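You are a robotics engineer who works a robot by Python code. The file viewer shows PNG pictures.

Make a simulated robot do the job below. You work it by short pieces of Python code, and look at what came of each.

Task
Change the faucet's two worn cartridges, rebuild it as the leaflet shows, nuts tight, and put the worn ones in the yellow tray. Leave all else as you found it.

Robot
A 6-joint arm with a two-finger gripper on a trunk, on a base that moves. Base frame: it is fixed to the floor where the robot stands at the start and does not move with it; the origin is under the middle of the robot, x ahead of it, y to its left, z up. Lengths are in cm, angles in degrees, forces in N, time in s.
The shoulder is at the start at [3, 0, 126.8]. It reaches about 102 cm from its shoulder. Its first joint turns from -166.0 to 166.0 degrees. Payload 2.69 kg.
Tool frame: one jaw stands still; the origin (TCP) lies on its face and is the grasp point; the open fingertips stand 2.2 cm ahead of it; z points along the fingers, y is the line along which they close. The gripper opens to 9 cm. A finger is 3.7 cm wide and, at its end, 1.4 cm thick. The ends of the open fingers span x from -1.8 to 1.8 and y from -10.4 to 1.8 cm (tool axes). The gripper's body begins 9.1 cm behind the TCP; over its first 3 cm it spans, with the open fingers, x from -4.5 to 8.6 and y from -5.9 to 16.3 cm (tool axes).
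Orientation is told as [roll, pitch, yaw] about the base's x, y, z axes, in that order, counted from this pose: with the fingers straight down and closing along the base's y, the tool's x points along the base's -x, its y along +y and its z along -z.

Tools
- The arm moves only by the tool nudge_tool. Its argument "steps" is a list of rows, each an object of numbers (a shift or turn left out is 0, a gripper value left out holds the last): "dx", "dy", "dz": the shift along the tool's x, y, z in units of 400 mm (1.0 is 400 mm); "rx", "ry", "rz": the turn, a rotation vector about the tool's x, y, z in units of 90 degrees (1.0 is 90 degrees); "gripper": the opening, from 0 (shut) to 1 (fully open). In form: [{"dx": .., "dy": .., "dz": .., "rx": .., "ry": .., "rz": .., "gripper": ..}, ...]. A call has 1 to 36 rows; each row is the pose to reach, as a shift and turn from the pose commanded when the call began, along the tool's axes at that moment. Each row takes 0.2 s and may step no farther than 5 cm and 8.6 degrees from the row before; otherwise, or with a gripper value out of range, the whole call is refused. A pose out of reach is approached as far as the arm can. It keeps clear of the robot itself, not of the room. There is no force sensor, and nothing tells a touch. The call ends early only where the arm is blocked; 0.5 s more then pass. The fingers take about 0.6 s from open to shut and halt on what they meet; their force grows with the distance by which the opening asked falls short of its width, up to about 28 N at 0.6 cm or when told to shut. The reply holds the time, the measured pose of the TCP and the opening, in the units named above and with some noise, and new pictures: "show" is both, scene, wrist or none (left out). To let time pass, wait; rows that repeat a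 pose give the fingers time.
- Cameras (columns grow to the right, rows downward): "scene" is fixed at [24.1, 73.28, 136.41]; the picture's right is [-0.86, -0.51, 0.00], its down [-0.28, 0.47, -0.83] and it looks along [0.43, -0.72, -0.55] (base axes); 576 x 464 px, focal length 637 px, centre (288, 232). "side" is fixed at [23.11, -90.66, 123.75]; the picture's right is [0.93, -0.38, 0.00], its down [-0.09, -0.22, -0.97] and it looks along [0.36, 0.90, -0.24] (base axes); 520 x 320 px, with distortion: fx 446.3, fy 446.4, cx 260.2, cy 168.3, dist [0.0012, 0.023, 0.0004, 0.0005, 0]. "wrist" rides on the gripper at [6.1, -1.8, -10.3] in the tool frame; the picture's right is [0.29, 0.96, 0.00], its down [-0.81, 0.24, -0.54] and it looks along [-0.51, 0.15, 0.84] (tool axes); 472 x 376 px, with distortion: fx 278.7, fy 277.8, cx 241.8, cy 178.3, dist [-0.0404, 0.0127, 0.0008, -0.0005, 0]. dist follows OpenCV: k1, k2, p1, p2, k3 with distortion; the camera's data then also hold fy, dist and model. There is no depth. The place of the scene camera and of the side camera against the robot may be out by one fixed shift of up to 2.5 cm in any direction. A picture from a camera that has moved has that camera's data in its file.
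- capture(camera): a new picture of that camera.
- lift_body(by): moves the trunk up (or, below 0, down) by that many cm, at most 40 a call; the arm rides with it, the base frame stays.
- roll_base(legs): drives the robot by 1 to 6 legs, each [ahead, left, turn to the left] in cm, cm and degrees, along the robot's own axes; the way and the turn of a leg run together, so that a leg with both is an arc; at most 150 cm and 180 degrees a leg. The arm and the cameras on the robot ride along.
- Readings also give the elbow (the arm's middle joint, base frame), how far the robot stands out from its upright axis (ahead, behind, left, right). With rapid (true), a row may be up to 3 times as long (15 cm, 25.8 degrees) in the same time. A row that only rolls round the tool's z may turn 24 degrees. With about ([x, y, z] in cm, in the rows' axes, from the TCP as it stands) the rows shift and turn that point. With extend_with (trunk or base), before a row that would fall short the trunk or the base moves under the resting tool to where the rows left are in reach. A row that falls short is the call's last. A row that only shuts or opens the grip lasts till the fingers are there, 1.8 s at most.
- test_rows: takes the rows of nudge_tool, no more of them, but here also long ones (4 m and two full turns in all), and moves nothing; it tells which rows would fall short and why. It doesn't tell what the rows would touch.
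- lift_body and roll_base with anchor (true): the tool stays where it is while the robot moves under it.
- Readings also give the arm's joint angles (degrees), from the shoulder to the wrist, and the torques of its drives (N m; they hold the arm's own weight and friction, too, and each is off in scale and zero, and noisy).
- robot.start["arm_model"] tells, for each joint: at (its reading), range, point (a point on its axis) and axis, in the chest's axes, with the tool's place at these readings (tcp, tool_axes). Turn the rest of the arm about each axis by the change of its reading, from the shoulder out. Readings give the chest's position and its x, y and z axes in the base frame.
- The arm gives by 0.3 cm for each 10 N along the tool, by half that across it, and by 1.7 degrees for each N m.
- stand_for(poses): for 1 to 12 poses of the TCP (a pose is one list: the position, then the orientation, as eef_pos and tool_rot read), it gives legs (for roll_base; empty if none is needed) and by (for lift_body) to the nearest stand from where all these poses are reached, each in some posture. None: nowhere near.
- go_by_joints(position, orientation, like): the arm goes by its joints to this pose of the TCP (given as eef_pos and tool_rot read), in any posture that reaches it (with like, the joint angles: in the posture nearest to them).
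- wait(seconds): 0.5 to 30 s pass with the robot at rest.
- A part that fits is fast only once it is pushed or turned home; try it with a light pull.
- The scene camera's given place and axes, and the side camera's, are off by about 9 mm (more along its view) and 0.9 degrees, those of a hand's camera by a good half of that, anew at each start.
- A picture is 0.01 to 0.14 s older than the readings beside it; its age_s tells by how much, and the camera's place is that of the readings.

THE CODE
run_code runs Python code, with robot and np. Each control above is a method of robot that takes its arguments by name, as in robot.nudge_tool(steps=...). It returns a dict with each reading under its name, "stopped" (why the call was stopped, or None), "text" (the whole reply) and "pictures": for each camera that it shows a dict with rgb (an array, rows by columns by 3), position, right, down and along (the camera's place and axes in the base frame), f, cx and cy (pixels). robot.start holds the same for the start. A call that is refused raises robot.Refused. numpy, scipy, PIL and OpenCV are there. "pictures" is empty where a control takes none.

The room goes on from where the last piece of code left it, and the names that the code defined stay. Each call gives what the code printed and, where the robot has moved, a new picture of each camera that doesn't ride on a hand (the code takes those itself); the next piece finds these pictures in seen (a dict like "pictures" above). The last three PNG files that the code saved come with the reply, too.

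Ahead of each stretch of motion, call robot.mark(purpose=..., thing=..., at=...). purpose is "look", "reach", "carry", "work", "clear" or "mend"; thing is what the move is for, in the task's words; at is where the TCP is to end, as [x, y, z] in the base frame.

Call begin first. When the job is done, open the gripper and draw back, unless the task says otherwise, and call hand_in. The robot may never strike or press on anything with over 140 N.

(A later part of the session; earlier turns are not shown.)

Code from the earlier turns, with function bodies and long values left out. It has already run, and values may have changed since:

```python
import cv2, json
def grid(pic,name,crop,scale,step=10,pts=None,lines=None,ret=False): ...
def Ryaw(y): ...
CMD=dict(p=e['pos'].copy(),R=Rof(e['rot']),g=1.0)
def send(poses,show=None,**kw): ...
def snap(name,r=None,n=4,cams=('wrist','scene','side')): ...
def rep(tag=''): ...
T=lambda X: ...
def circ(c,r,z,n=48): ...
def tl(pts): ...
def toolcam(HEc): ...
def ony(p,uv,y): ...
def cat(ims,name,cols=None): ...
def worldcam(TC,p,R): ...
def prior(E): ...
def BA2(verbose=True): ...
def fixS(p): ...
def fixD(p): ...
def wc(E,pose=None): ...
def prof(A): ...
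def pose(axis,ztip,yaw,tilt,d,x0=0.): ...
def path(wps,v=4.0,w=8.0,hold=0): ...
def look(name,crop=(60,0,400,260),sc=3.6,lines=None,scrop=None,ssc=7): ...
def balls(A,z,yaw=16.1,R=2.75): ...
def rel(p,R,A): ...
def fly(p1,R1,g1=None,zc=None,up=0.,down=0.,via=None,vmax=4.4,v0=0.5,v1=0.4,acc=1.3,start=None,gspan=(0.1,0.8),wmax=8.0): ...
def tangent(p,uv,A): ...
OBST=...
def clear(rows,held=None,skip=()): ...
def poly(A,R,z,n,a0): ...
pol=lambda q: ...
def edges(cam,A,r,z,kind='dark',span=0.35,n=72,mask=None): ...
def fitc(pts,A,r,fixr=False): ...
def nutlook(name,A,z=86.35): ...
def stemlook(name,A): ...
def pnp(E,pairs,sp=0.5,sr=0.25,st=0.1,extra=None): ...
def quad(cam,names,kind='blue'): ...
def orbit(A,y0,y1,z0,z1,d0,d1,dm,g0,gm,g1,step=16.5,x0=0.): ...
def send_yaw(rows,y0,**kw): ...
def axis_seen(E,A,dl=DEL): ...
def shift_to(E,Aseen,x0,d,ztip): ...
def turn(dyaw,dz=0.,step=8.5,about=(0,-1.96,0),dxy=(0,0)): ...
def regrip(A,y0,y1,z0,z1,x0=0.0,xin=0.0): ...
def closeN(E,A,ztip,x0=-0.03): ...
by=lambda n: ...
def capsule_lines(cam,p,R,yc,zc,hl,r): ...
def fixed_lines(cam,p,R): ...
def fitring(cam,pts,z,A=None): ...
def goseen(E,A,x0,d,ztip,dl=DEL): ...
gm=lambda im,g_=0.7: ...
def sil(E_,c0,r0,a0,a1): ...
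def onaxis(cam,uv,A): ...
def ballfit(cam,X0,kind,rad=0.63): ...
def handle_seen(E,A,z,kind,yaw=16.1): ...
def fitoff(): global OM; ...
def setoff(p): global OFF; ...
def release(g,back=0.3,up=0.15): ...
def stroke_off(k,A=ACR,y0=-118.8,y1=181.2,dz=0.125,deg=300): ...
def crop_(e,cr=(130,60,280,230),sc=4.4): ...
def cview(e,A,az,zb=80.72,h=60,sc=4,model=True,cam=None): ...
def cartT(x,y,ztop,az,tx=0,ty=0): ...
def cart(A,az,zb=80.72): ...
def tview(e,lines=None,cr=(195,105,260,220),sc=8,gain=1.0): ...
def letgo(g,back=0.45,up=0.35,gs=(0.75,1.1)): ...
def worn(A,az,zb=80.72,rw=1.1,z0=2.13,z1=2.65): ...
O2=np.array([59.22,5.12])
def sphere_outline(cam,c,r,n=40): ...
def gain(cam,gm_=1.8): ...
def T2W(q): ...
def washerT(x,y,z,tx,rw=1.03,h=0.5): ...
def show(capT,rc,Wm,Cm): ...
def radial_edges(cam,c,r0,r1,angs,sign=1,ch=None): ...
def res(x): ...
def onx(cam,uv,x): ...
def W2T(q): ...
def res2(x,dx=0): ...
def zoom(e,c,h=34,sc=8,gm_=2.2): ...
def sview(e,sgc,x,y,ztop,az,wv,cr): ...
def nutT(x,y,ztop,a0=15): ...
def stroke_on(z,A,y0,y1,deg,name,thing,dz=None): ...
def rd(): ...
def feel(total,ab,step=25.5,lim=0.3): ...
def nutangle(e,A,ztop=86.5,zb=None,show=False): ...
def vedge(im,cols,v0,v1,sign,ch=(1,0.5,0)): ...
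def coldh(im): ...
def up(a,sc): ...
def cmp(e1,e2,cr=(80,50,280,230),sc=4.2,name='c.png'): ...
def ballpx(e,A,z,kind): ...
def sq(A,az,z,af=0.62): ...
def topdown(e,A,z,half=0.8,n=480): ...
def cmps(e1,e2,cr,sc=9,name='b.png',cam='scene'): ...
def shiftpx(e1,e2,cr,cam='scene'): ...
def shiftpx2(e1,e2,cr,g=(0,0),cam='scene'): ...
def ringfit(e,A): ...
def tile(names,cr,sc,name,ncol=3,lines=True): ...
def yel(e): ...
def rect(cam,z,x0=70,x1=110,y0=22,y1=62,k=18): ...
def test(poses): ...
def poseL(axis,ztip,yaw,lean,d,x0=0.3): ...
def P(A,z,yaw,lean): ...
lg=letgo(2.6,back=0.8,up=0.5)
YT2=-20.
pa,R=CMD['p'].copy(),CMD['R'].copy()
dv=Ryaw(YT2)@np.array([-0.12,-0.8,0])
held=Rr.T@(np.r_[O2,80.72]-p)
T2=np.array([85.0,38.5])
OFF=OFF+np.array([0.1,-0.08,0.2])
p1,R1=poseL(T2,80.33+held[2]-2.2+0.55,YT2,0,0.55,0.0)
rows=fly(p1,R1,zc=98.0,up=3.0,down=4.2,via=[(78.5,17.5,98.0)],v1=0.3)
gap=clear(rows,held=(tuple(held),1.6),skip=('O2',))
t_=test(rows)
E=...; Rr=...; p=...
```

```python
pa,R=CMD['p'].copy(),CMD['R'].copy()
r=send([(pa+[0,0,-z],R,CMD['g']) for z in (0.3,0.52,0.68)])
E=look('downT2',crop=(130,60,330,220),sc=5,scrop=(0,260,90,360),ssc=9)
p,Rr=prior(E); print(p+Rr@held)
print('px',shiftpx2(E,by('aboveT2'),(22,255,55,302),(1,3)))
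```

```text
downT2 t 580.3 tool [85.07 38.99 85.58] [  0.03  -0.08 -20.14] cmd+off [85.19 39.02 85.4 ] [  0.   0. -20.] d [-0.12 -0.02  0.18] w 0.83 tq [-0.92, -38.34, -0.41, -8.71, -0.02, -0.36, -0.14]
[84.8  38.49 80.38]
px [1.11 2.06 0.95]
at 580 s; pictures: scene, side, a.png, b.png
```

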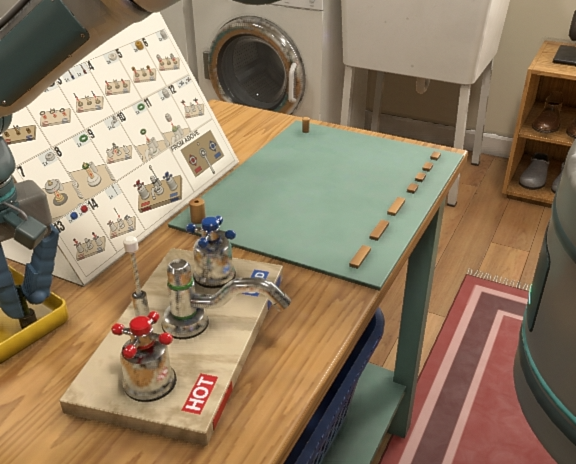

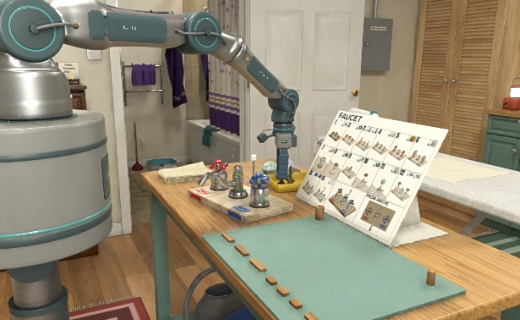

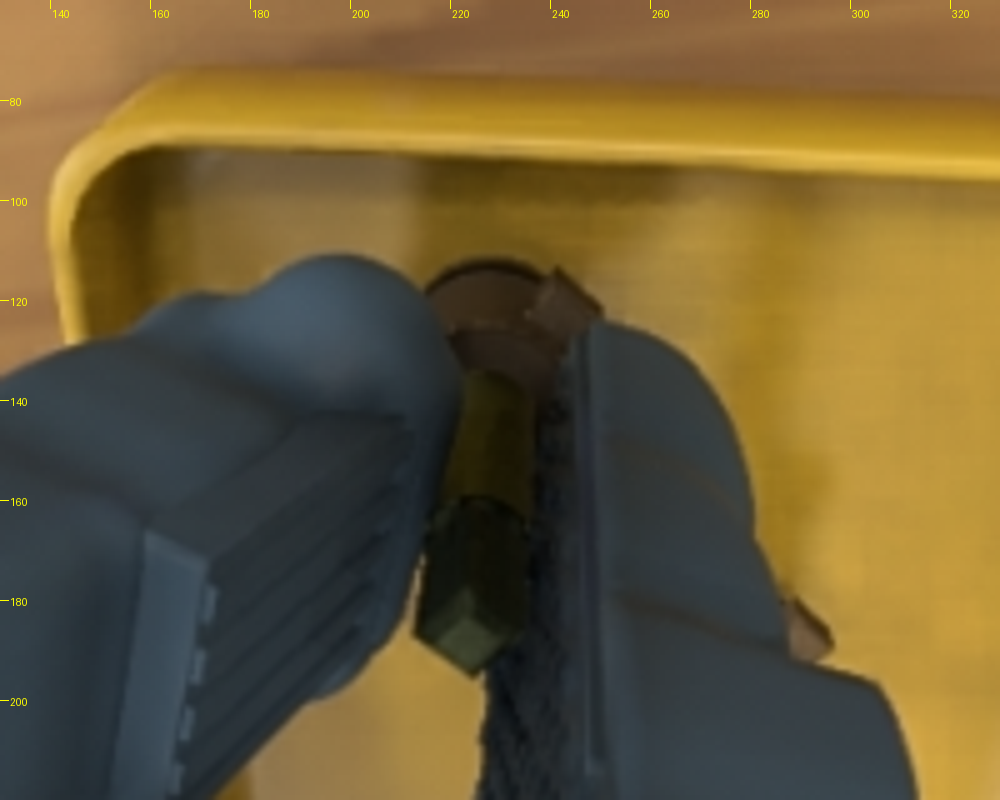

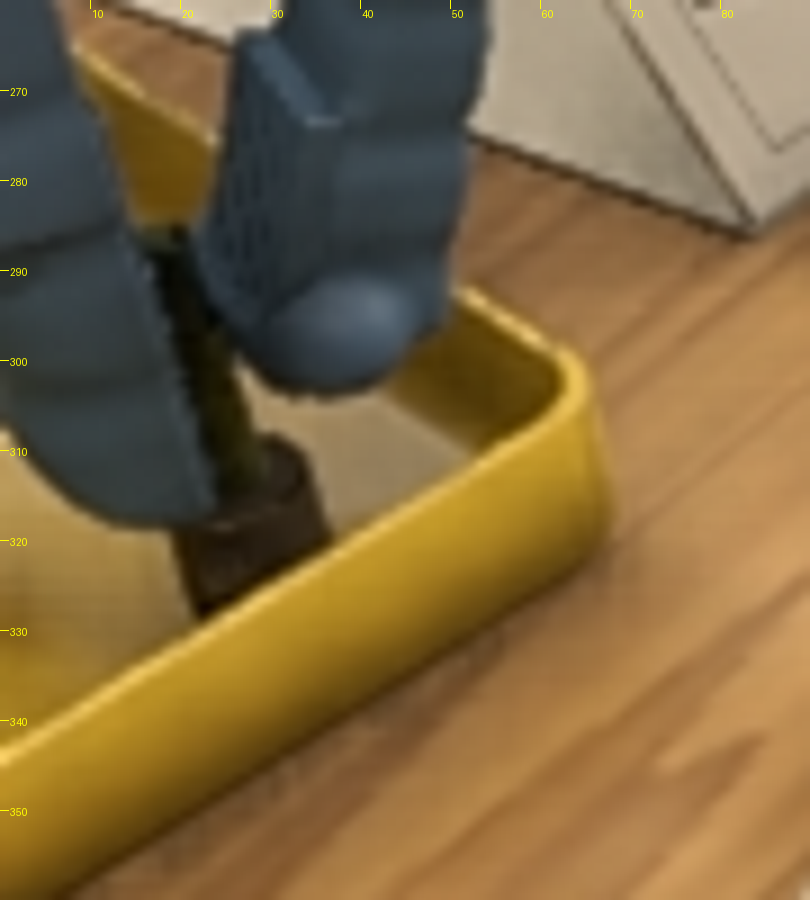

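```python
lg=letgo(2.4,back=0.7,up=0.45)
pe=np.array([70.,26.,110.])
rows=fly(pe,CMD['R'],g1=9.0,zc=110.,up=5.5,down=0.,start=lg[-1],v0=0.7,v1=0.5,gspan=(0.2,0.9))
print(np.array([np.r_[r_[0]+OFF,r_[2]*9] for r_ in rows]))
t_=test(rows); print(t_); gap=clear(rows)
if t_.startswith('every') and gap>1.2:
    robot.mark(purpose='clear',thing='worn cartridges in the yellow tray',at=[float(x) for x in pe])
    r=send(lg+rows)
    E=snap('end',n=10); print(r['text'])
    up(E['wrist']['rgb'],2.6).save('a.png')
    cmps(E,by('rolled'),(0,170,310,450),sc=3.1,name='b.png')
    cmps(E,by('rolled'),(150,140,340,240),sc=5,name='c.png',cam='side')
```

```text
[[ 85.43  39.67  86.7    2.4 ]
 [ 85.43  39.67  87.86   2.4 ]
 [ 85.43  39.67  89.33   2.4 ]
 [ 85.43  39.67  91.11   2.4 ]
 [ 85.43  39.67  95.07   2.4 ]
 [ 85.39  39.64  99.35   2.4 ]
 [ 84.78  39.1  103.55   3.6 ]
 [ 83.07  37.59 107.13   4.97]
 [ 80.32  35.15 109.27   6.36]
 [ 77.16  32.35 109.98   7.68]
 [ 74.27  29.78 110.     8.74]
 [ 72.1   27.86 110.     9.  ]
 [ 70.68  26.6  110.     9.  ]
 [ 70.    26.   110.     9.  ]]
every row is in reach
rows 14 gaps {'T1': 1.5}
t: 584.7
eef_pos: [70.07, 25.89, 110.16]
tool_rot: [-0.1, -0.3, -20.0]
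width: 9.01
joint angles: [-12.4, 34.6, 0.0, 101.4, -0.5, 43.7, 32.7]
joint torques: [-0.45, -29.29, -0.02, -8.97, -0.09, -0.34, -0.12]
elbow: [41.3, 19.75, 158.06]
joints allow a turn about the tool's z of: [140.0, -200.0]
trunk travel left (down, up): [-33.7, 20.3]
robot x, y, heading: [12.5, 14.01, -0.4]
stands out: [68.8, 27.0, 28.4, 27.0]
chest position: [12.95, 14.37, 127.21]
chest axes: [[1.0, -0.0021, -0.0032], [0.002, 1.0, -0.0006], [0.0032, 0.0006, 1.0]]
at 585 s; pictures: scene, side, a.png, b.png, c.png
```

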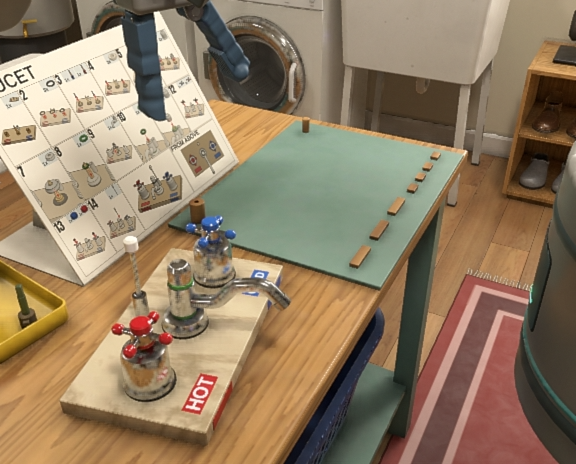

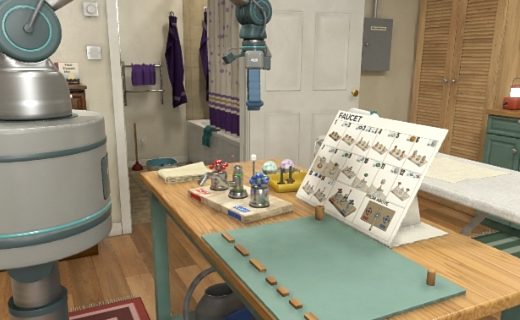

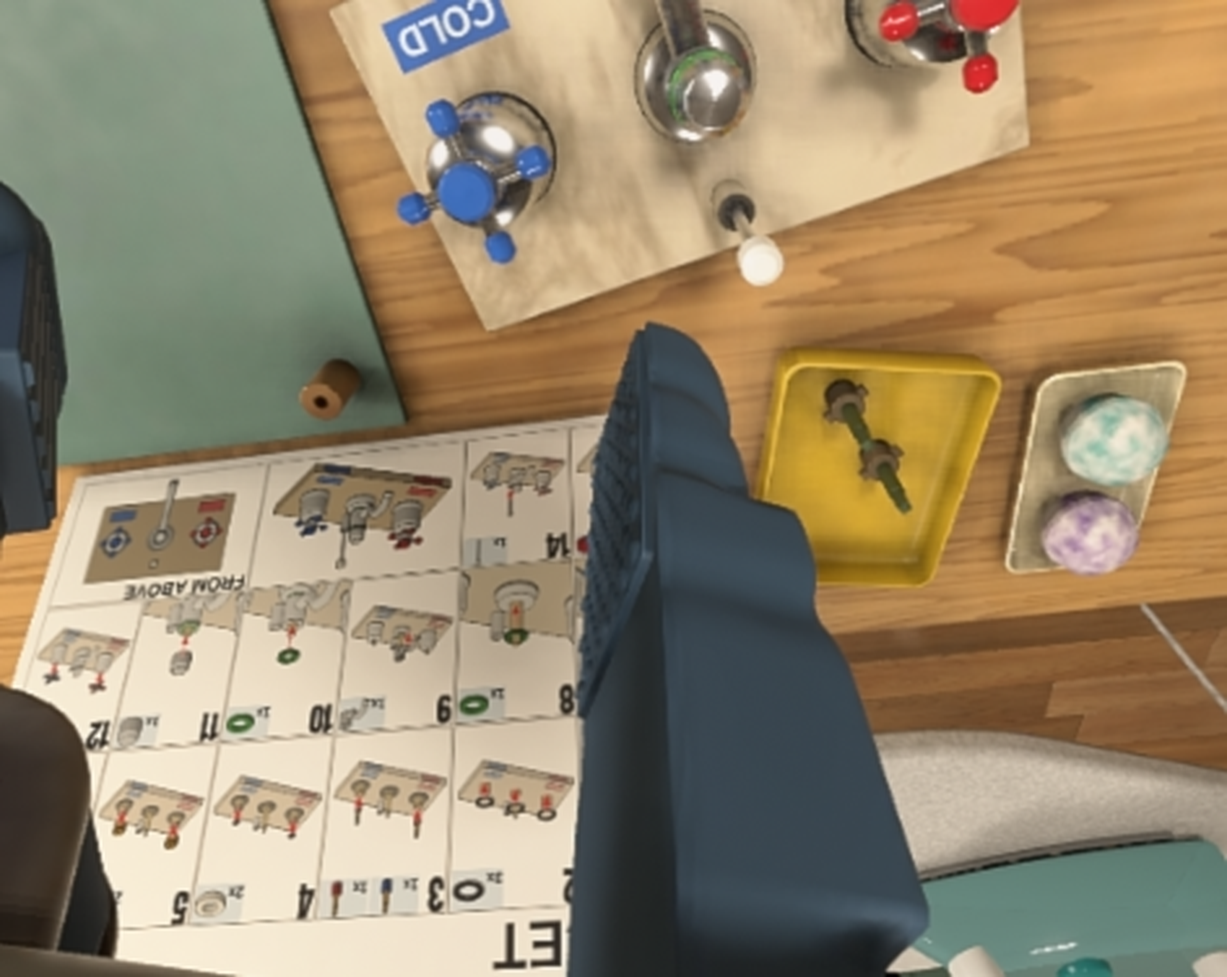

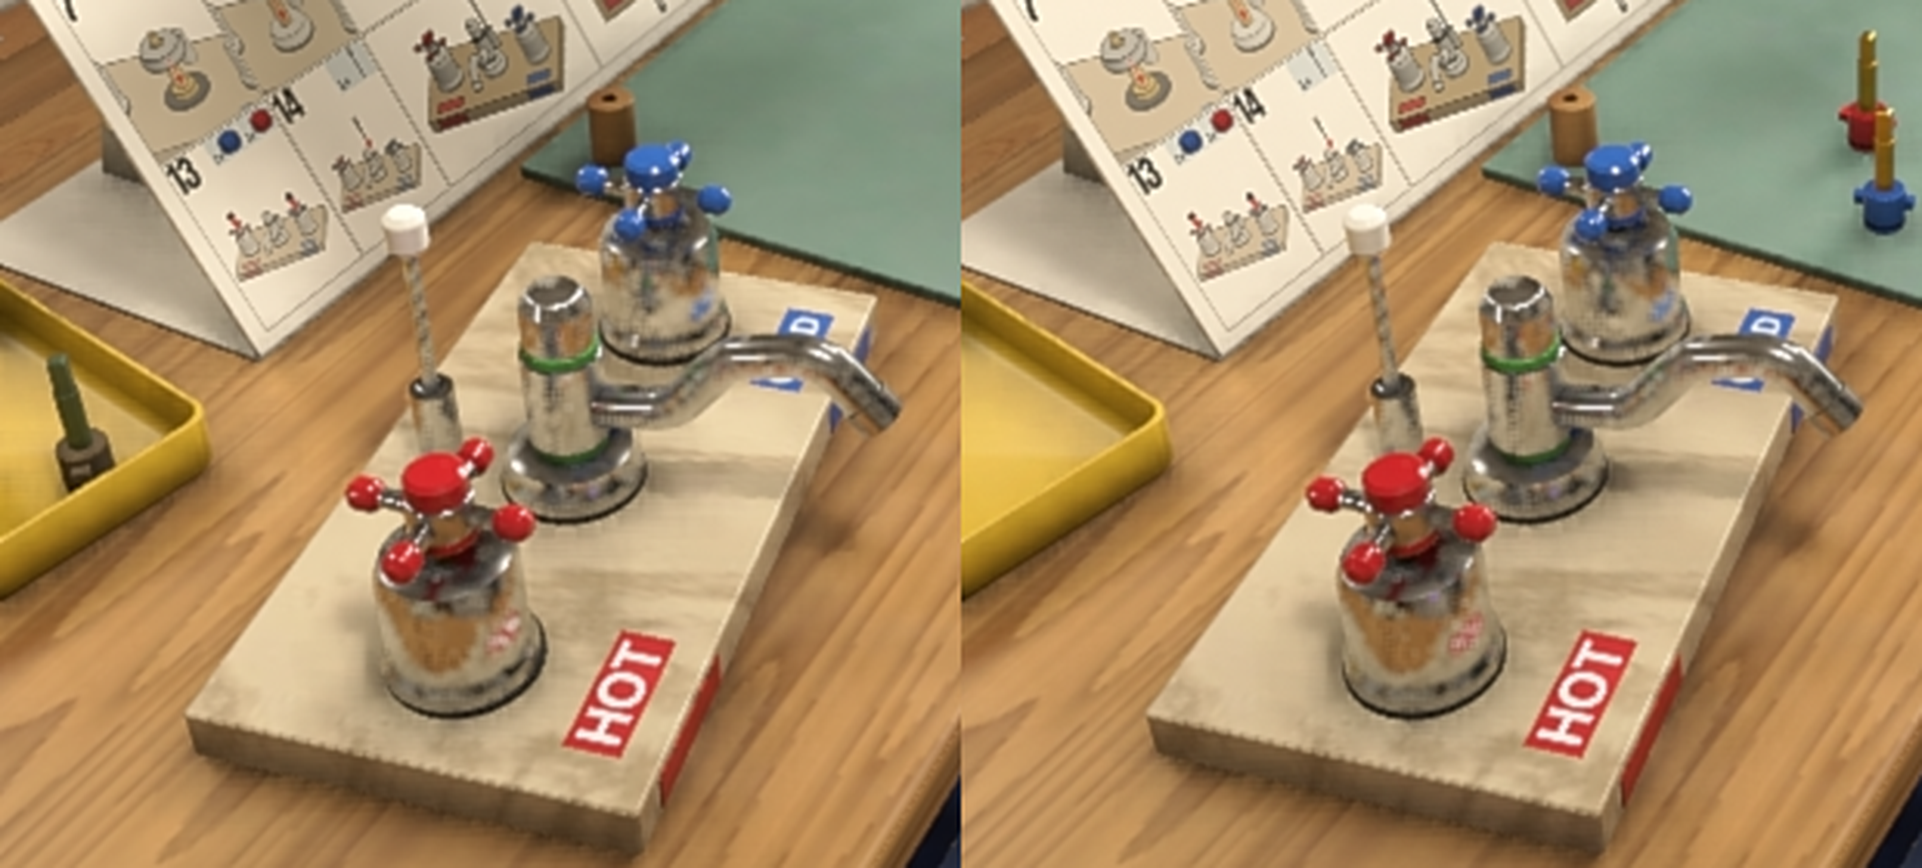

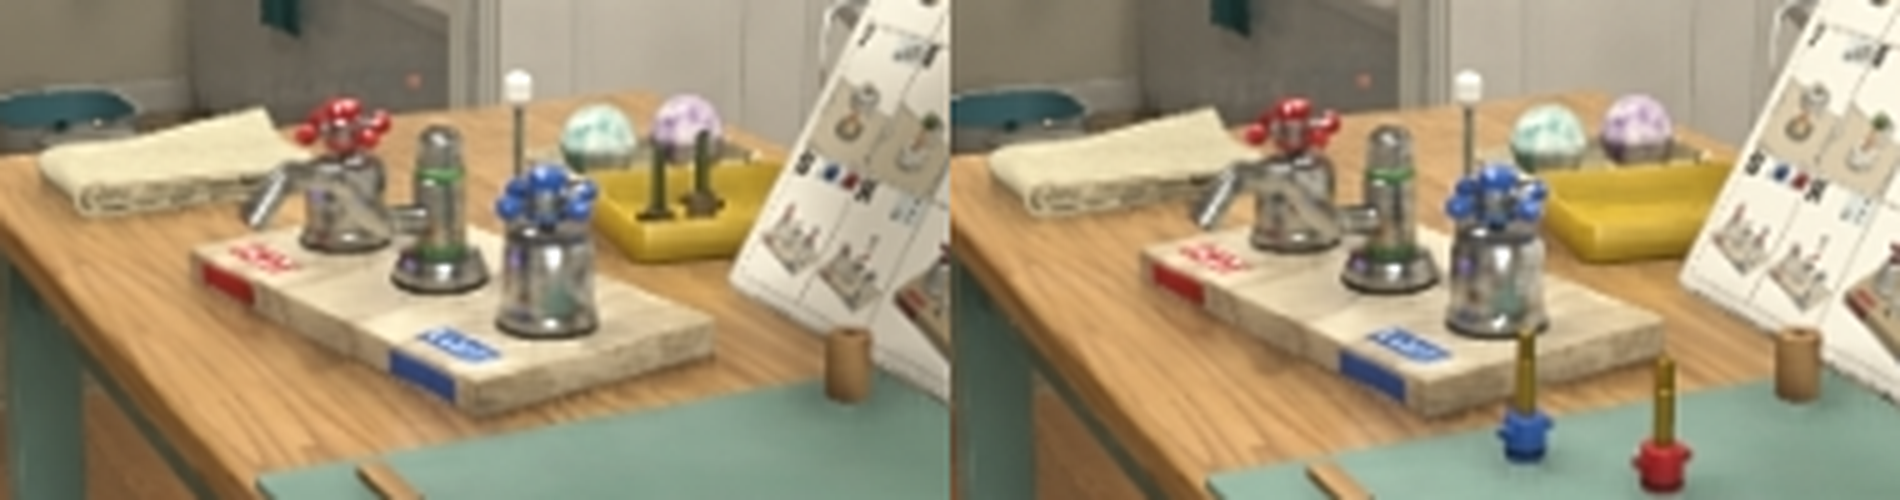

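```python
for cam,nm_ in (('scene','a.png'),('side','b.png')):
    a=E[cam]['rgb'].astype(np.float32); b=by('rolled')[cam]['rgb'].astype(np.float32)
    d=np.clip(np.abs(cv2.GaussianBlur(a,(0,0),0.8)*b.mean()/a.mean()-cv2.GaussianBlur(b,(0,0),0.8))*3,0,255)
    up(np.concatenate([b,a,d],1),1.15).save(nm_)
print('cold cap',shiftpx2(E,by('rolled'),(203,214,218,228)),'hot cap',shiftpx2(E,by('rolled'),(130,316,150,334)),'tray',shiftpx2(E,by('rolled'),(45,285,75,330)))
```

```text
cold cap [0.15 0.23 0.92] hot cap [ 0.15 -0.11  0.98] tray [ 0.1  -0.01  0.99]
at 585 s; pictures: a.png, b.png
```

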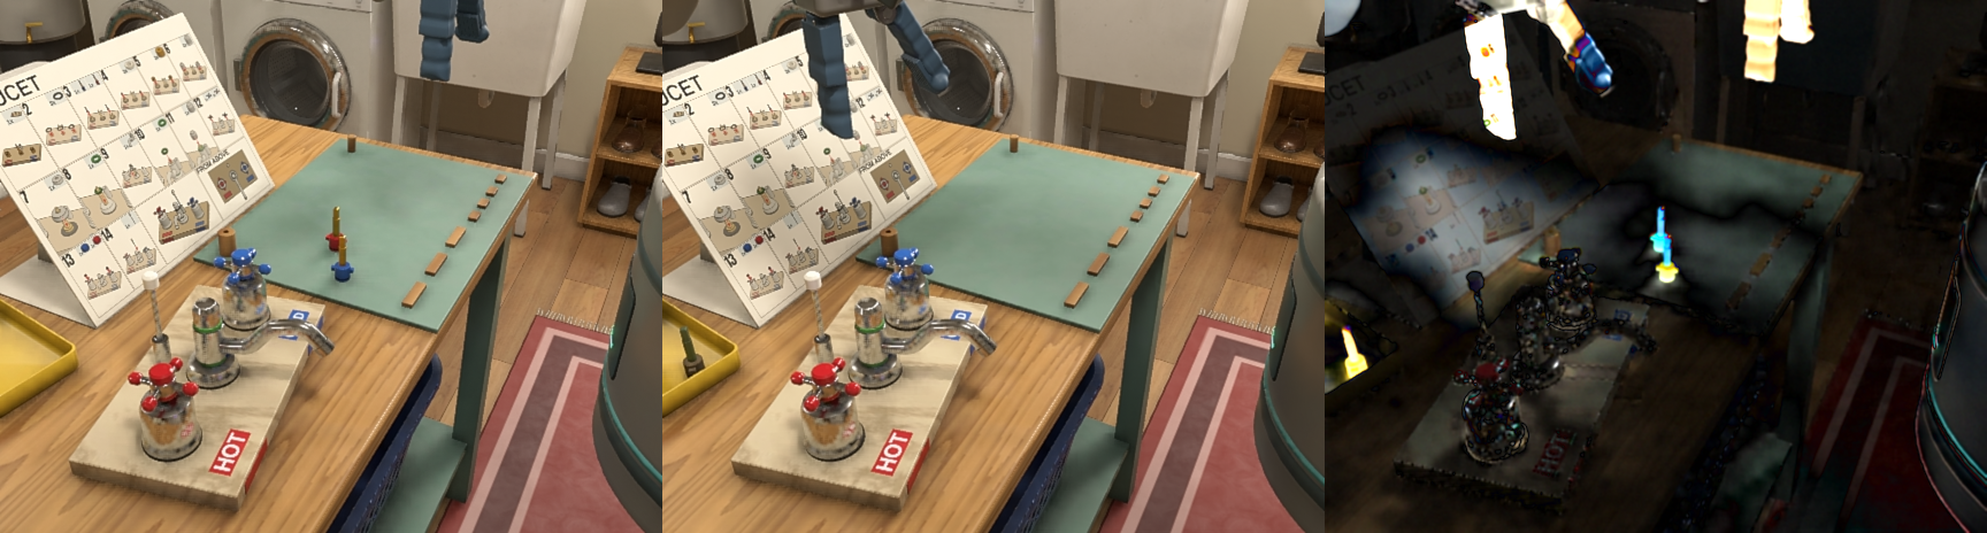

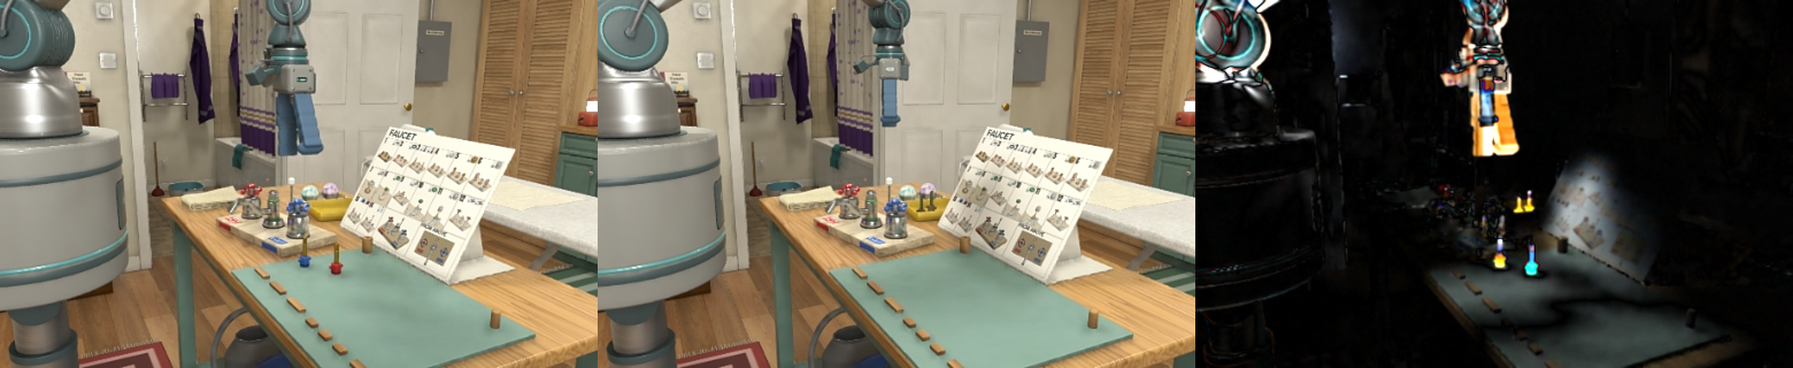

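Request:
hand_in()

```text
Handed in.
```

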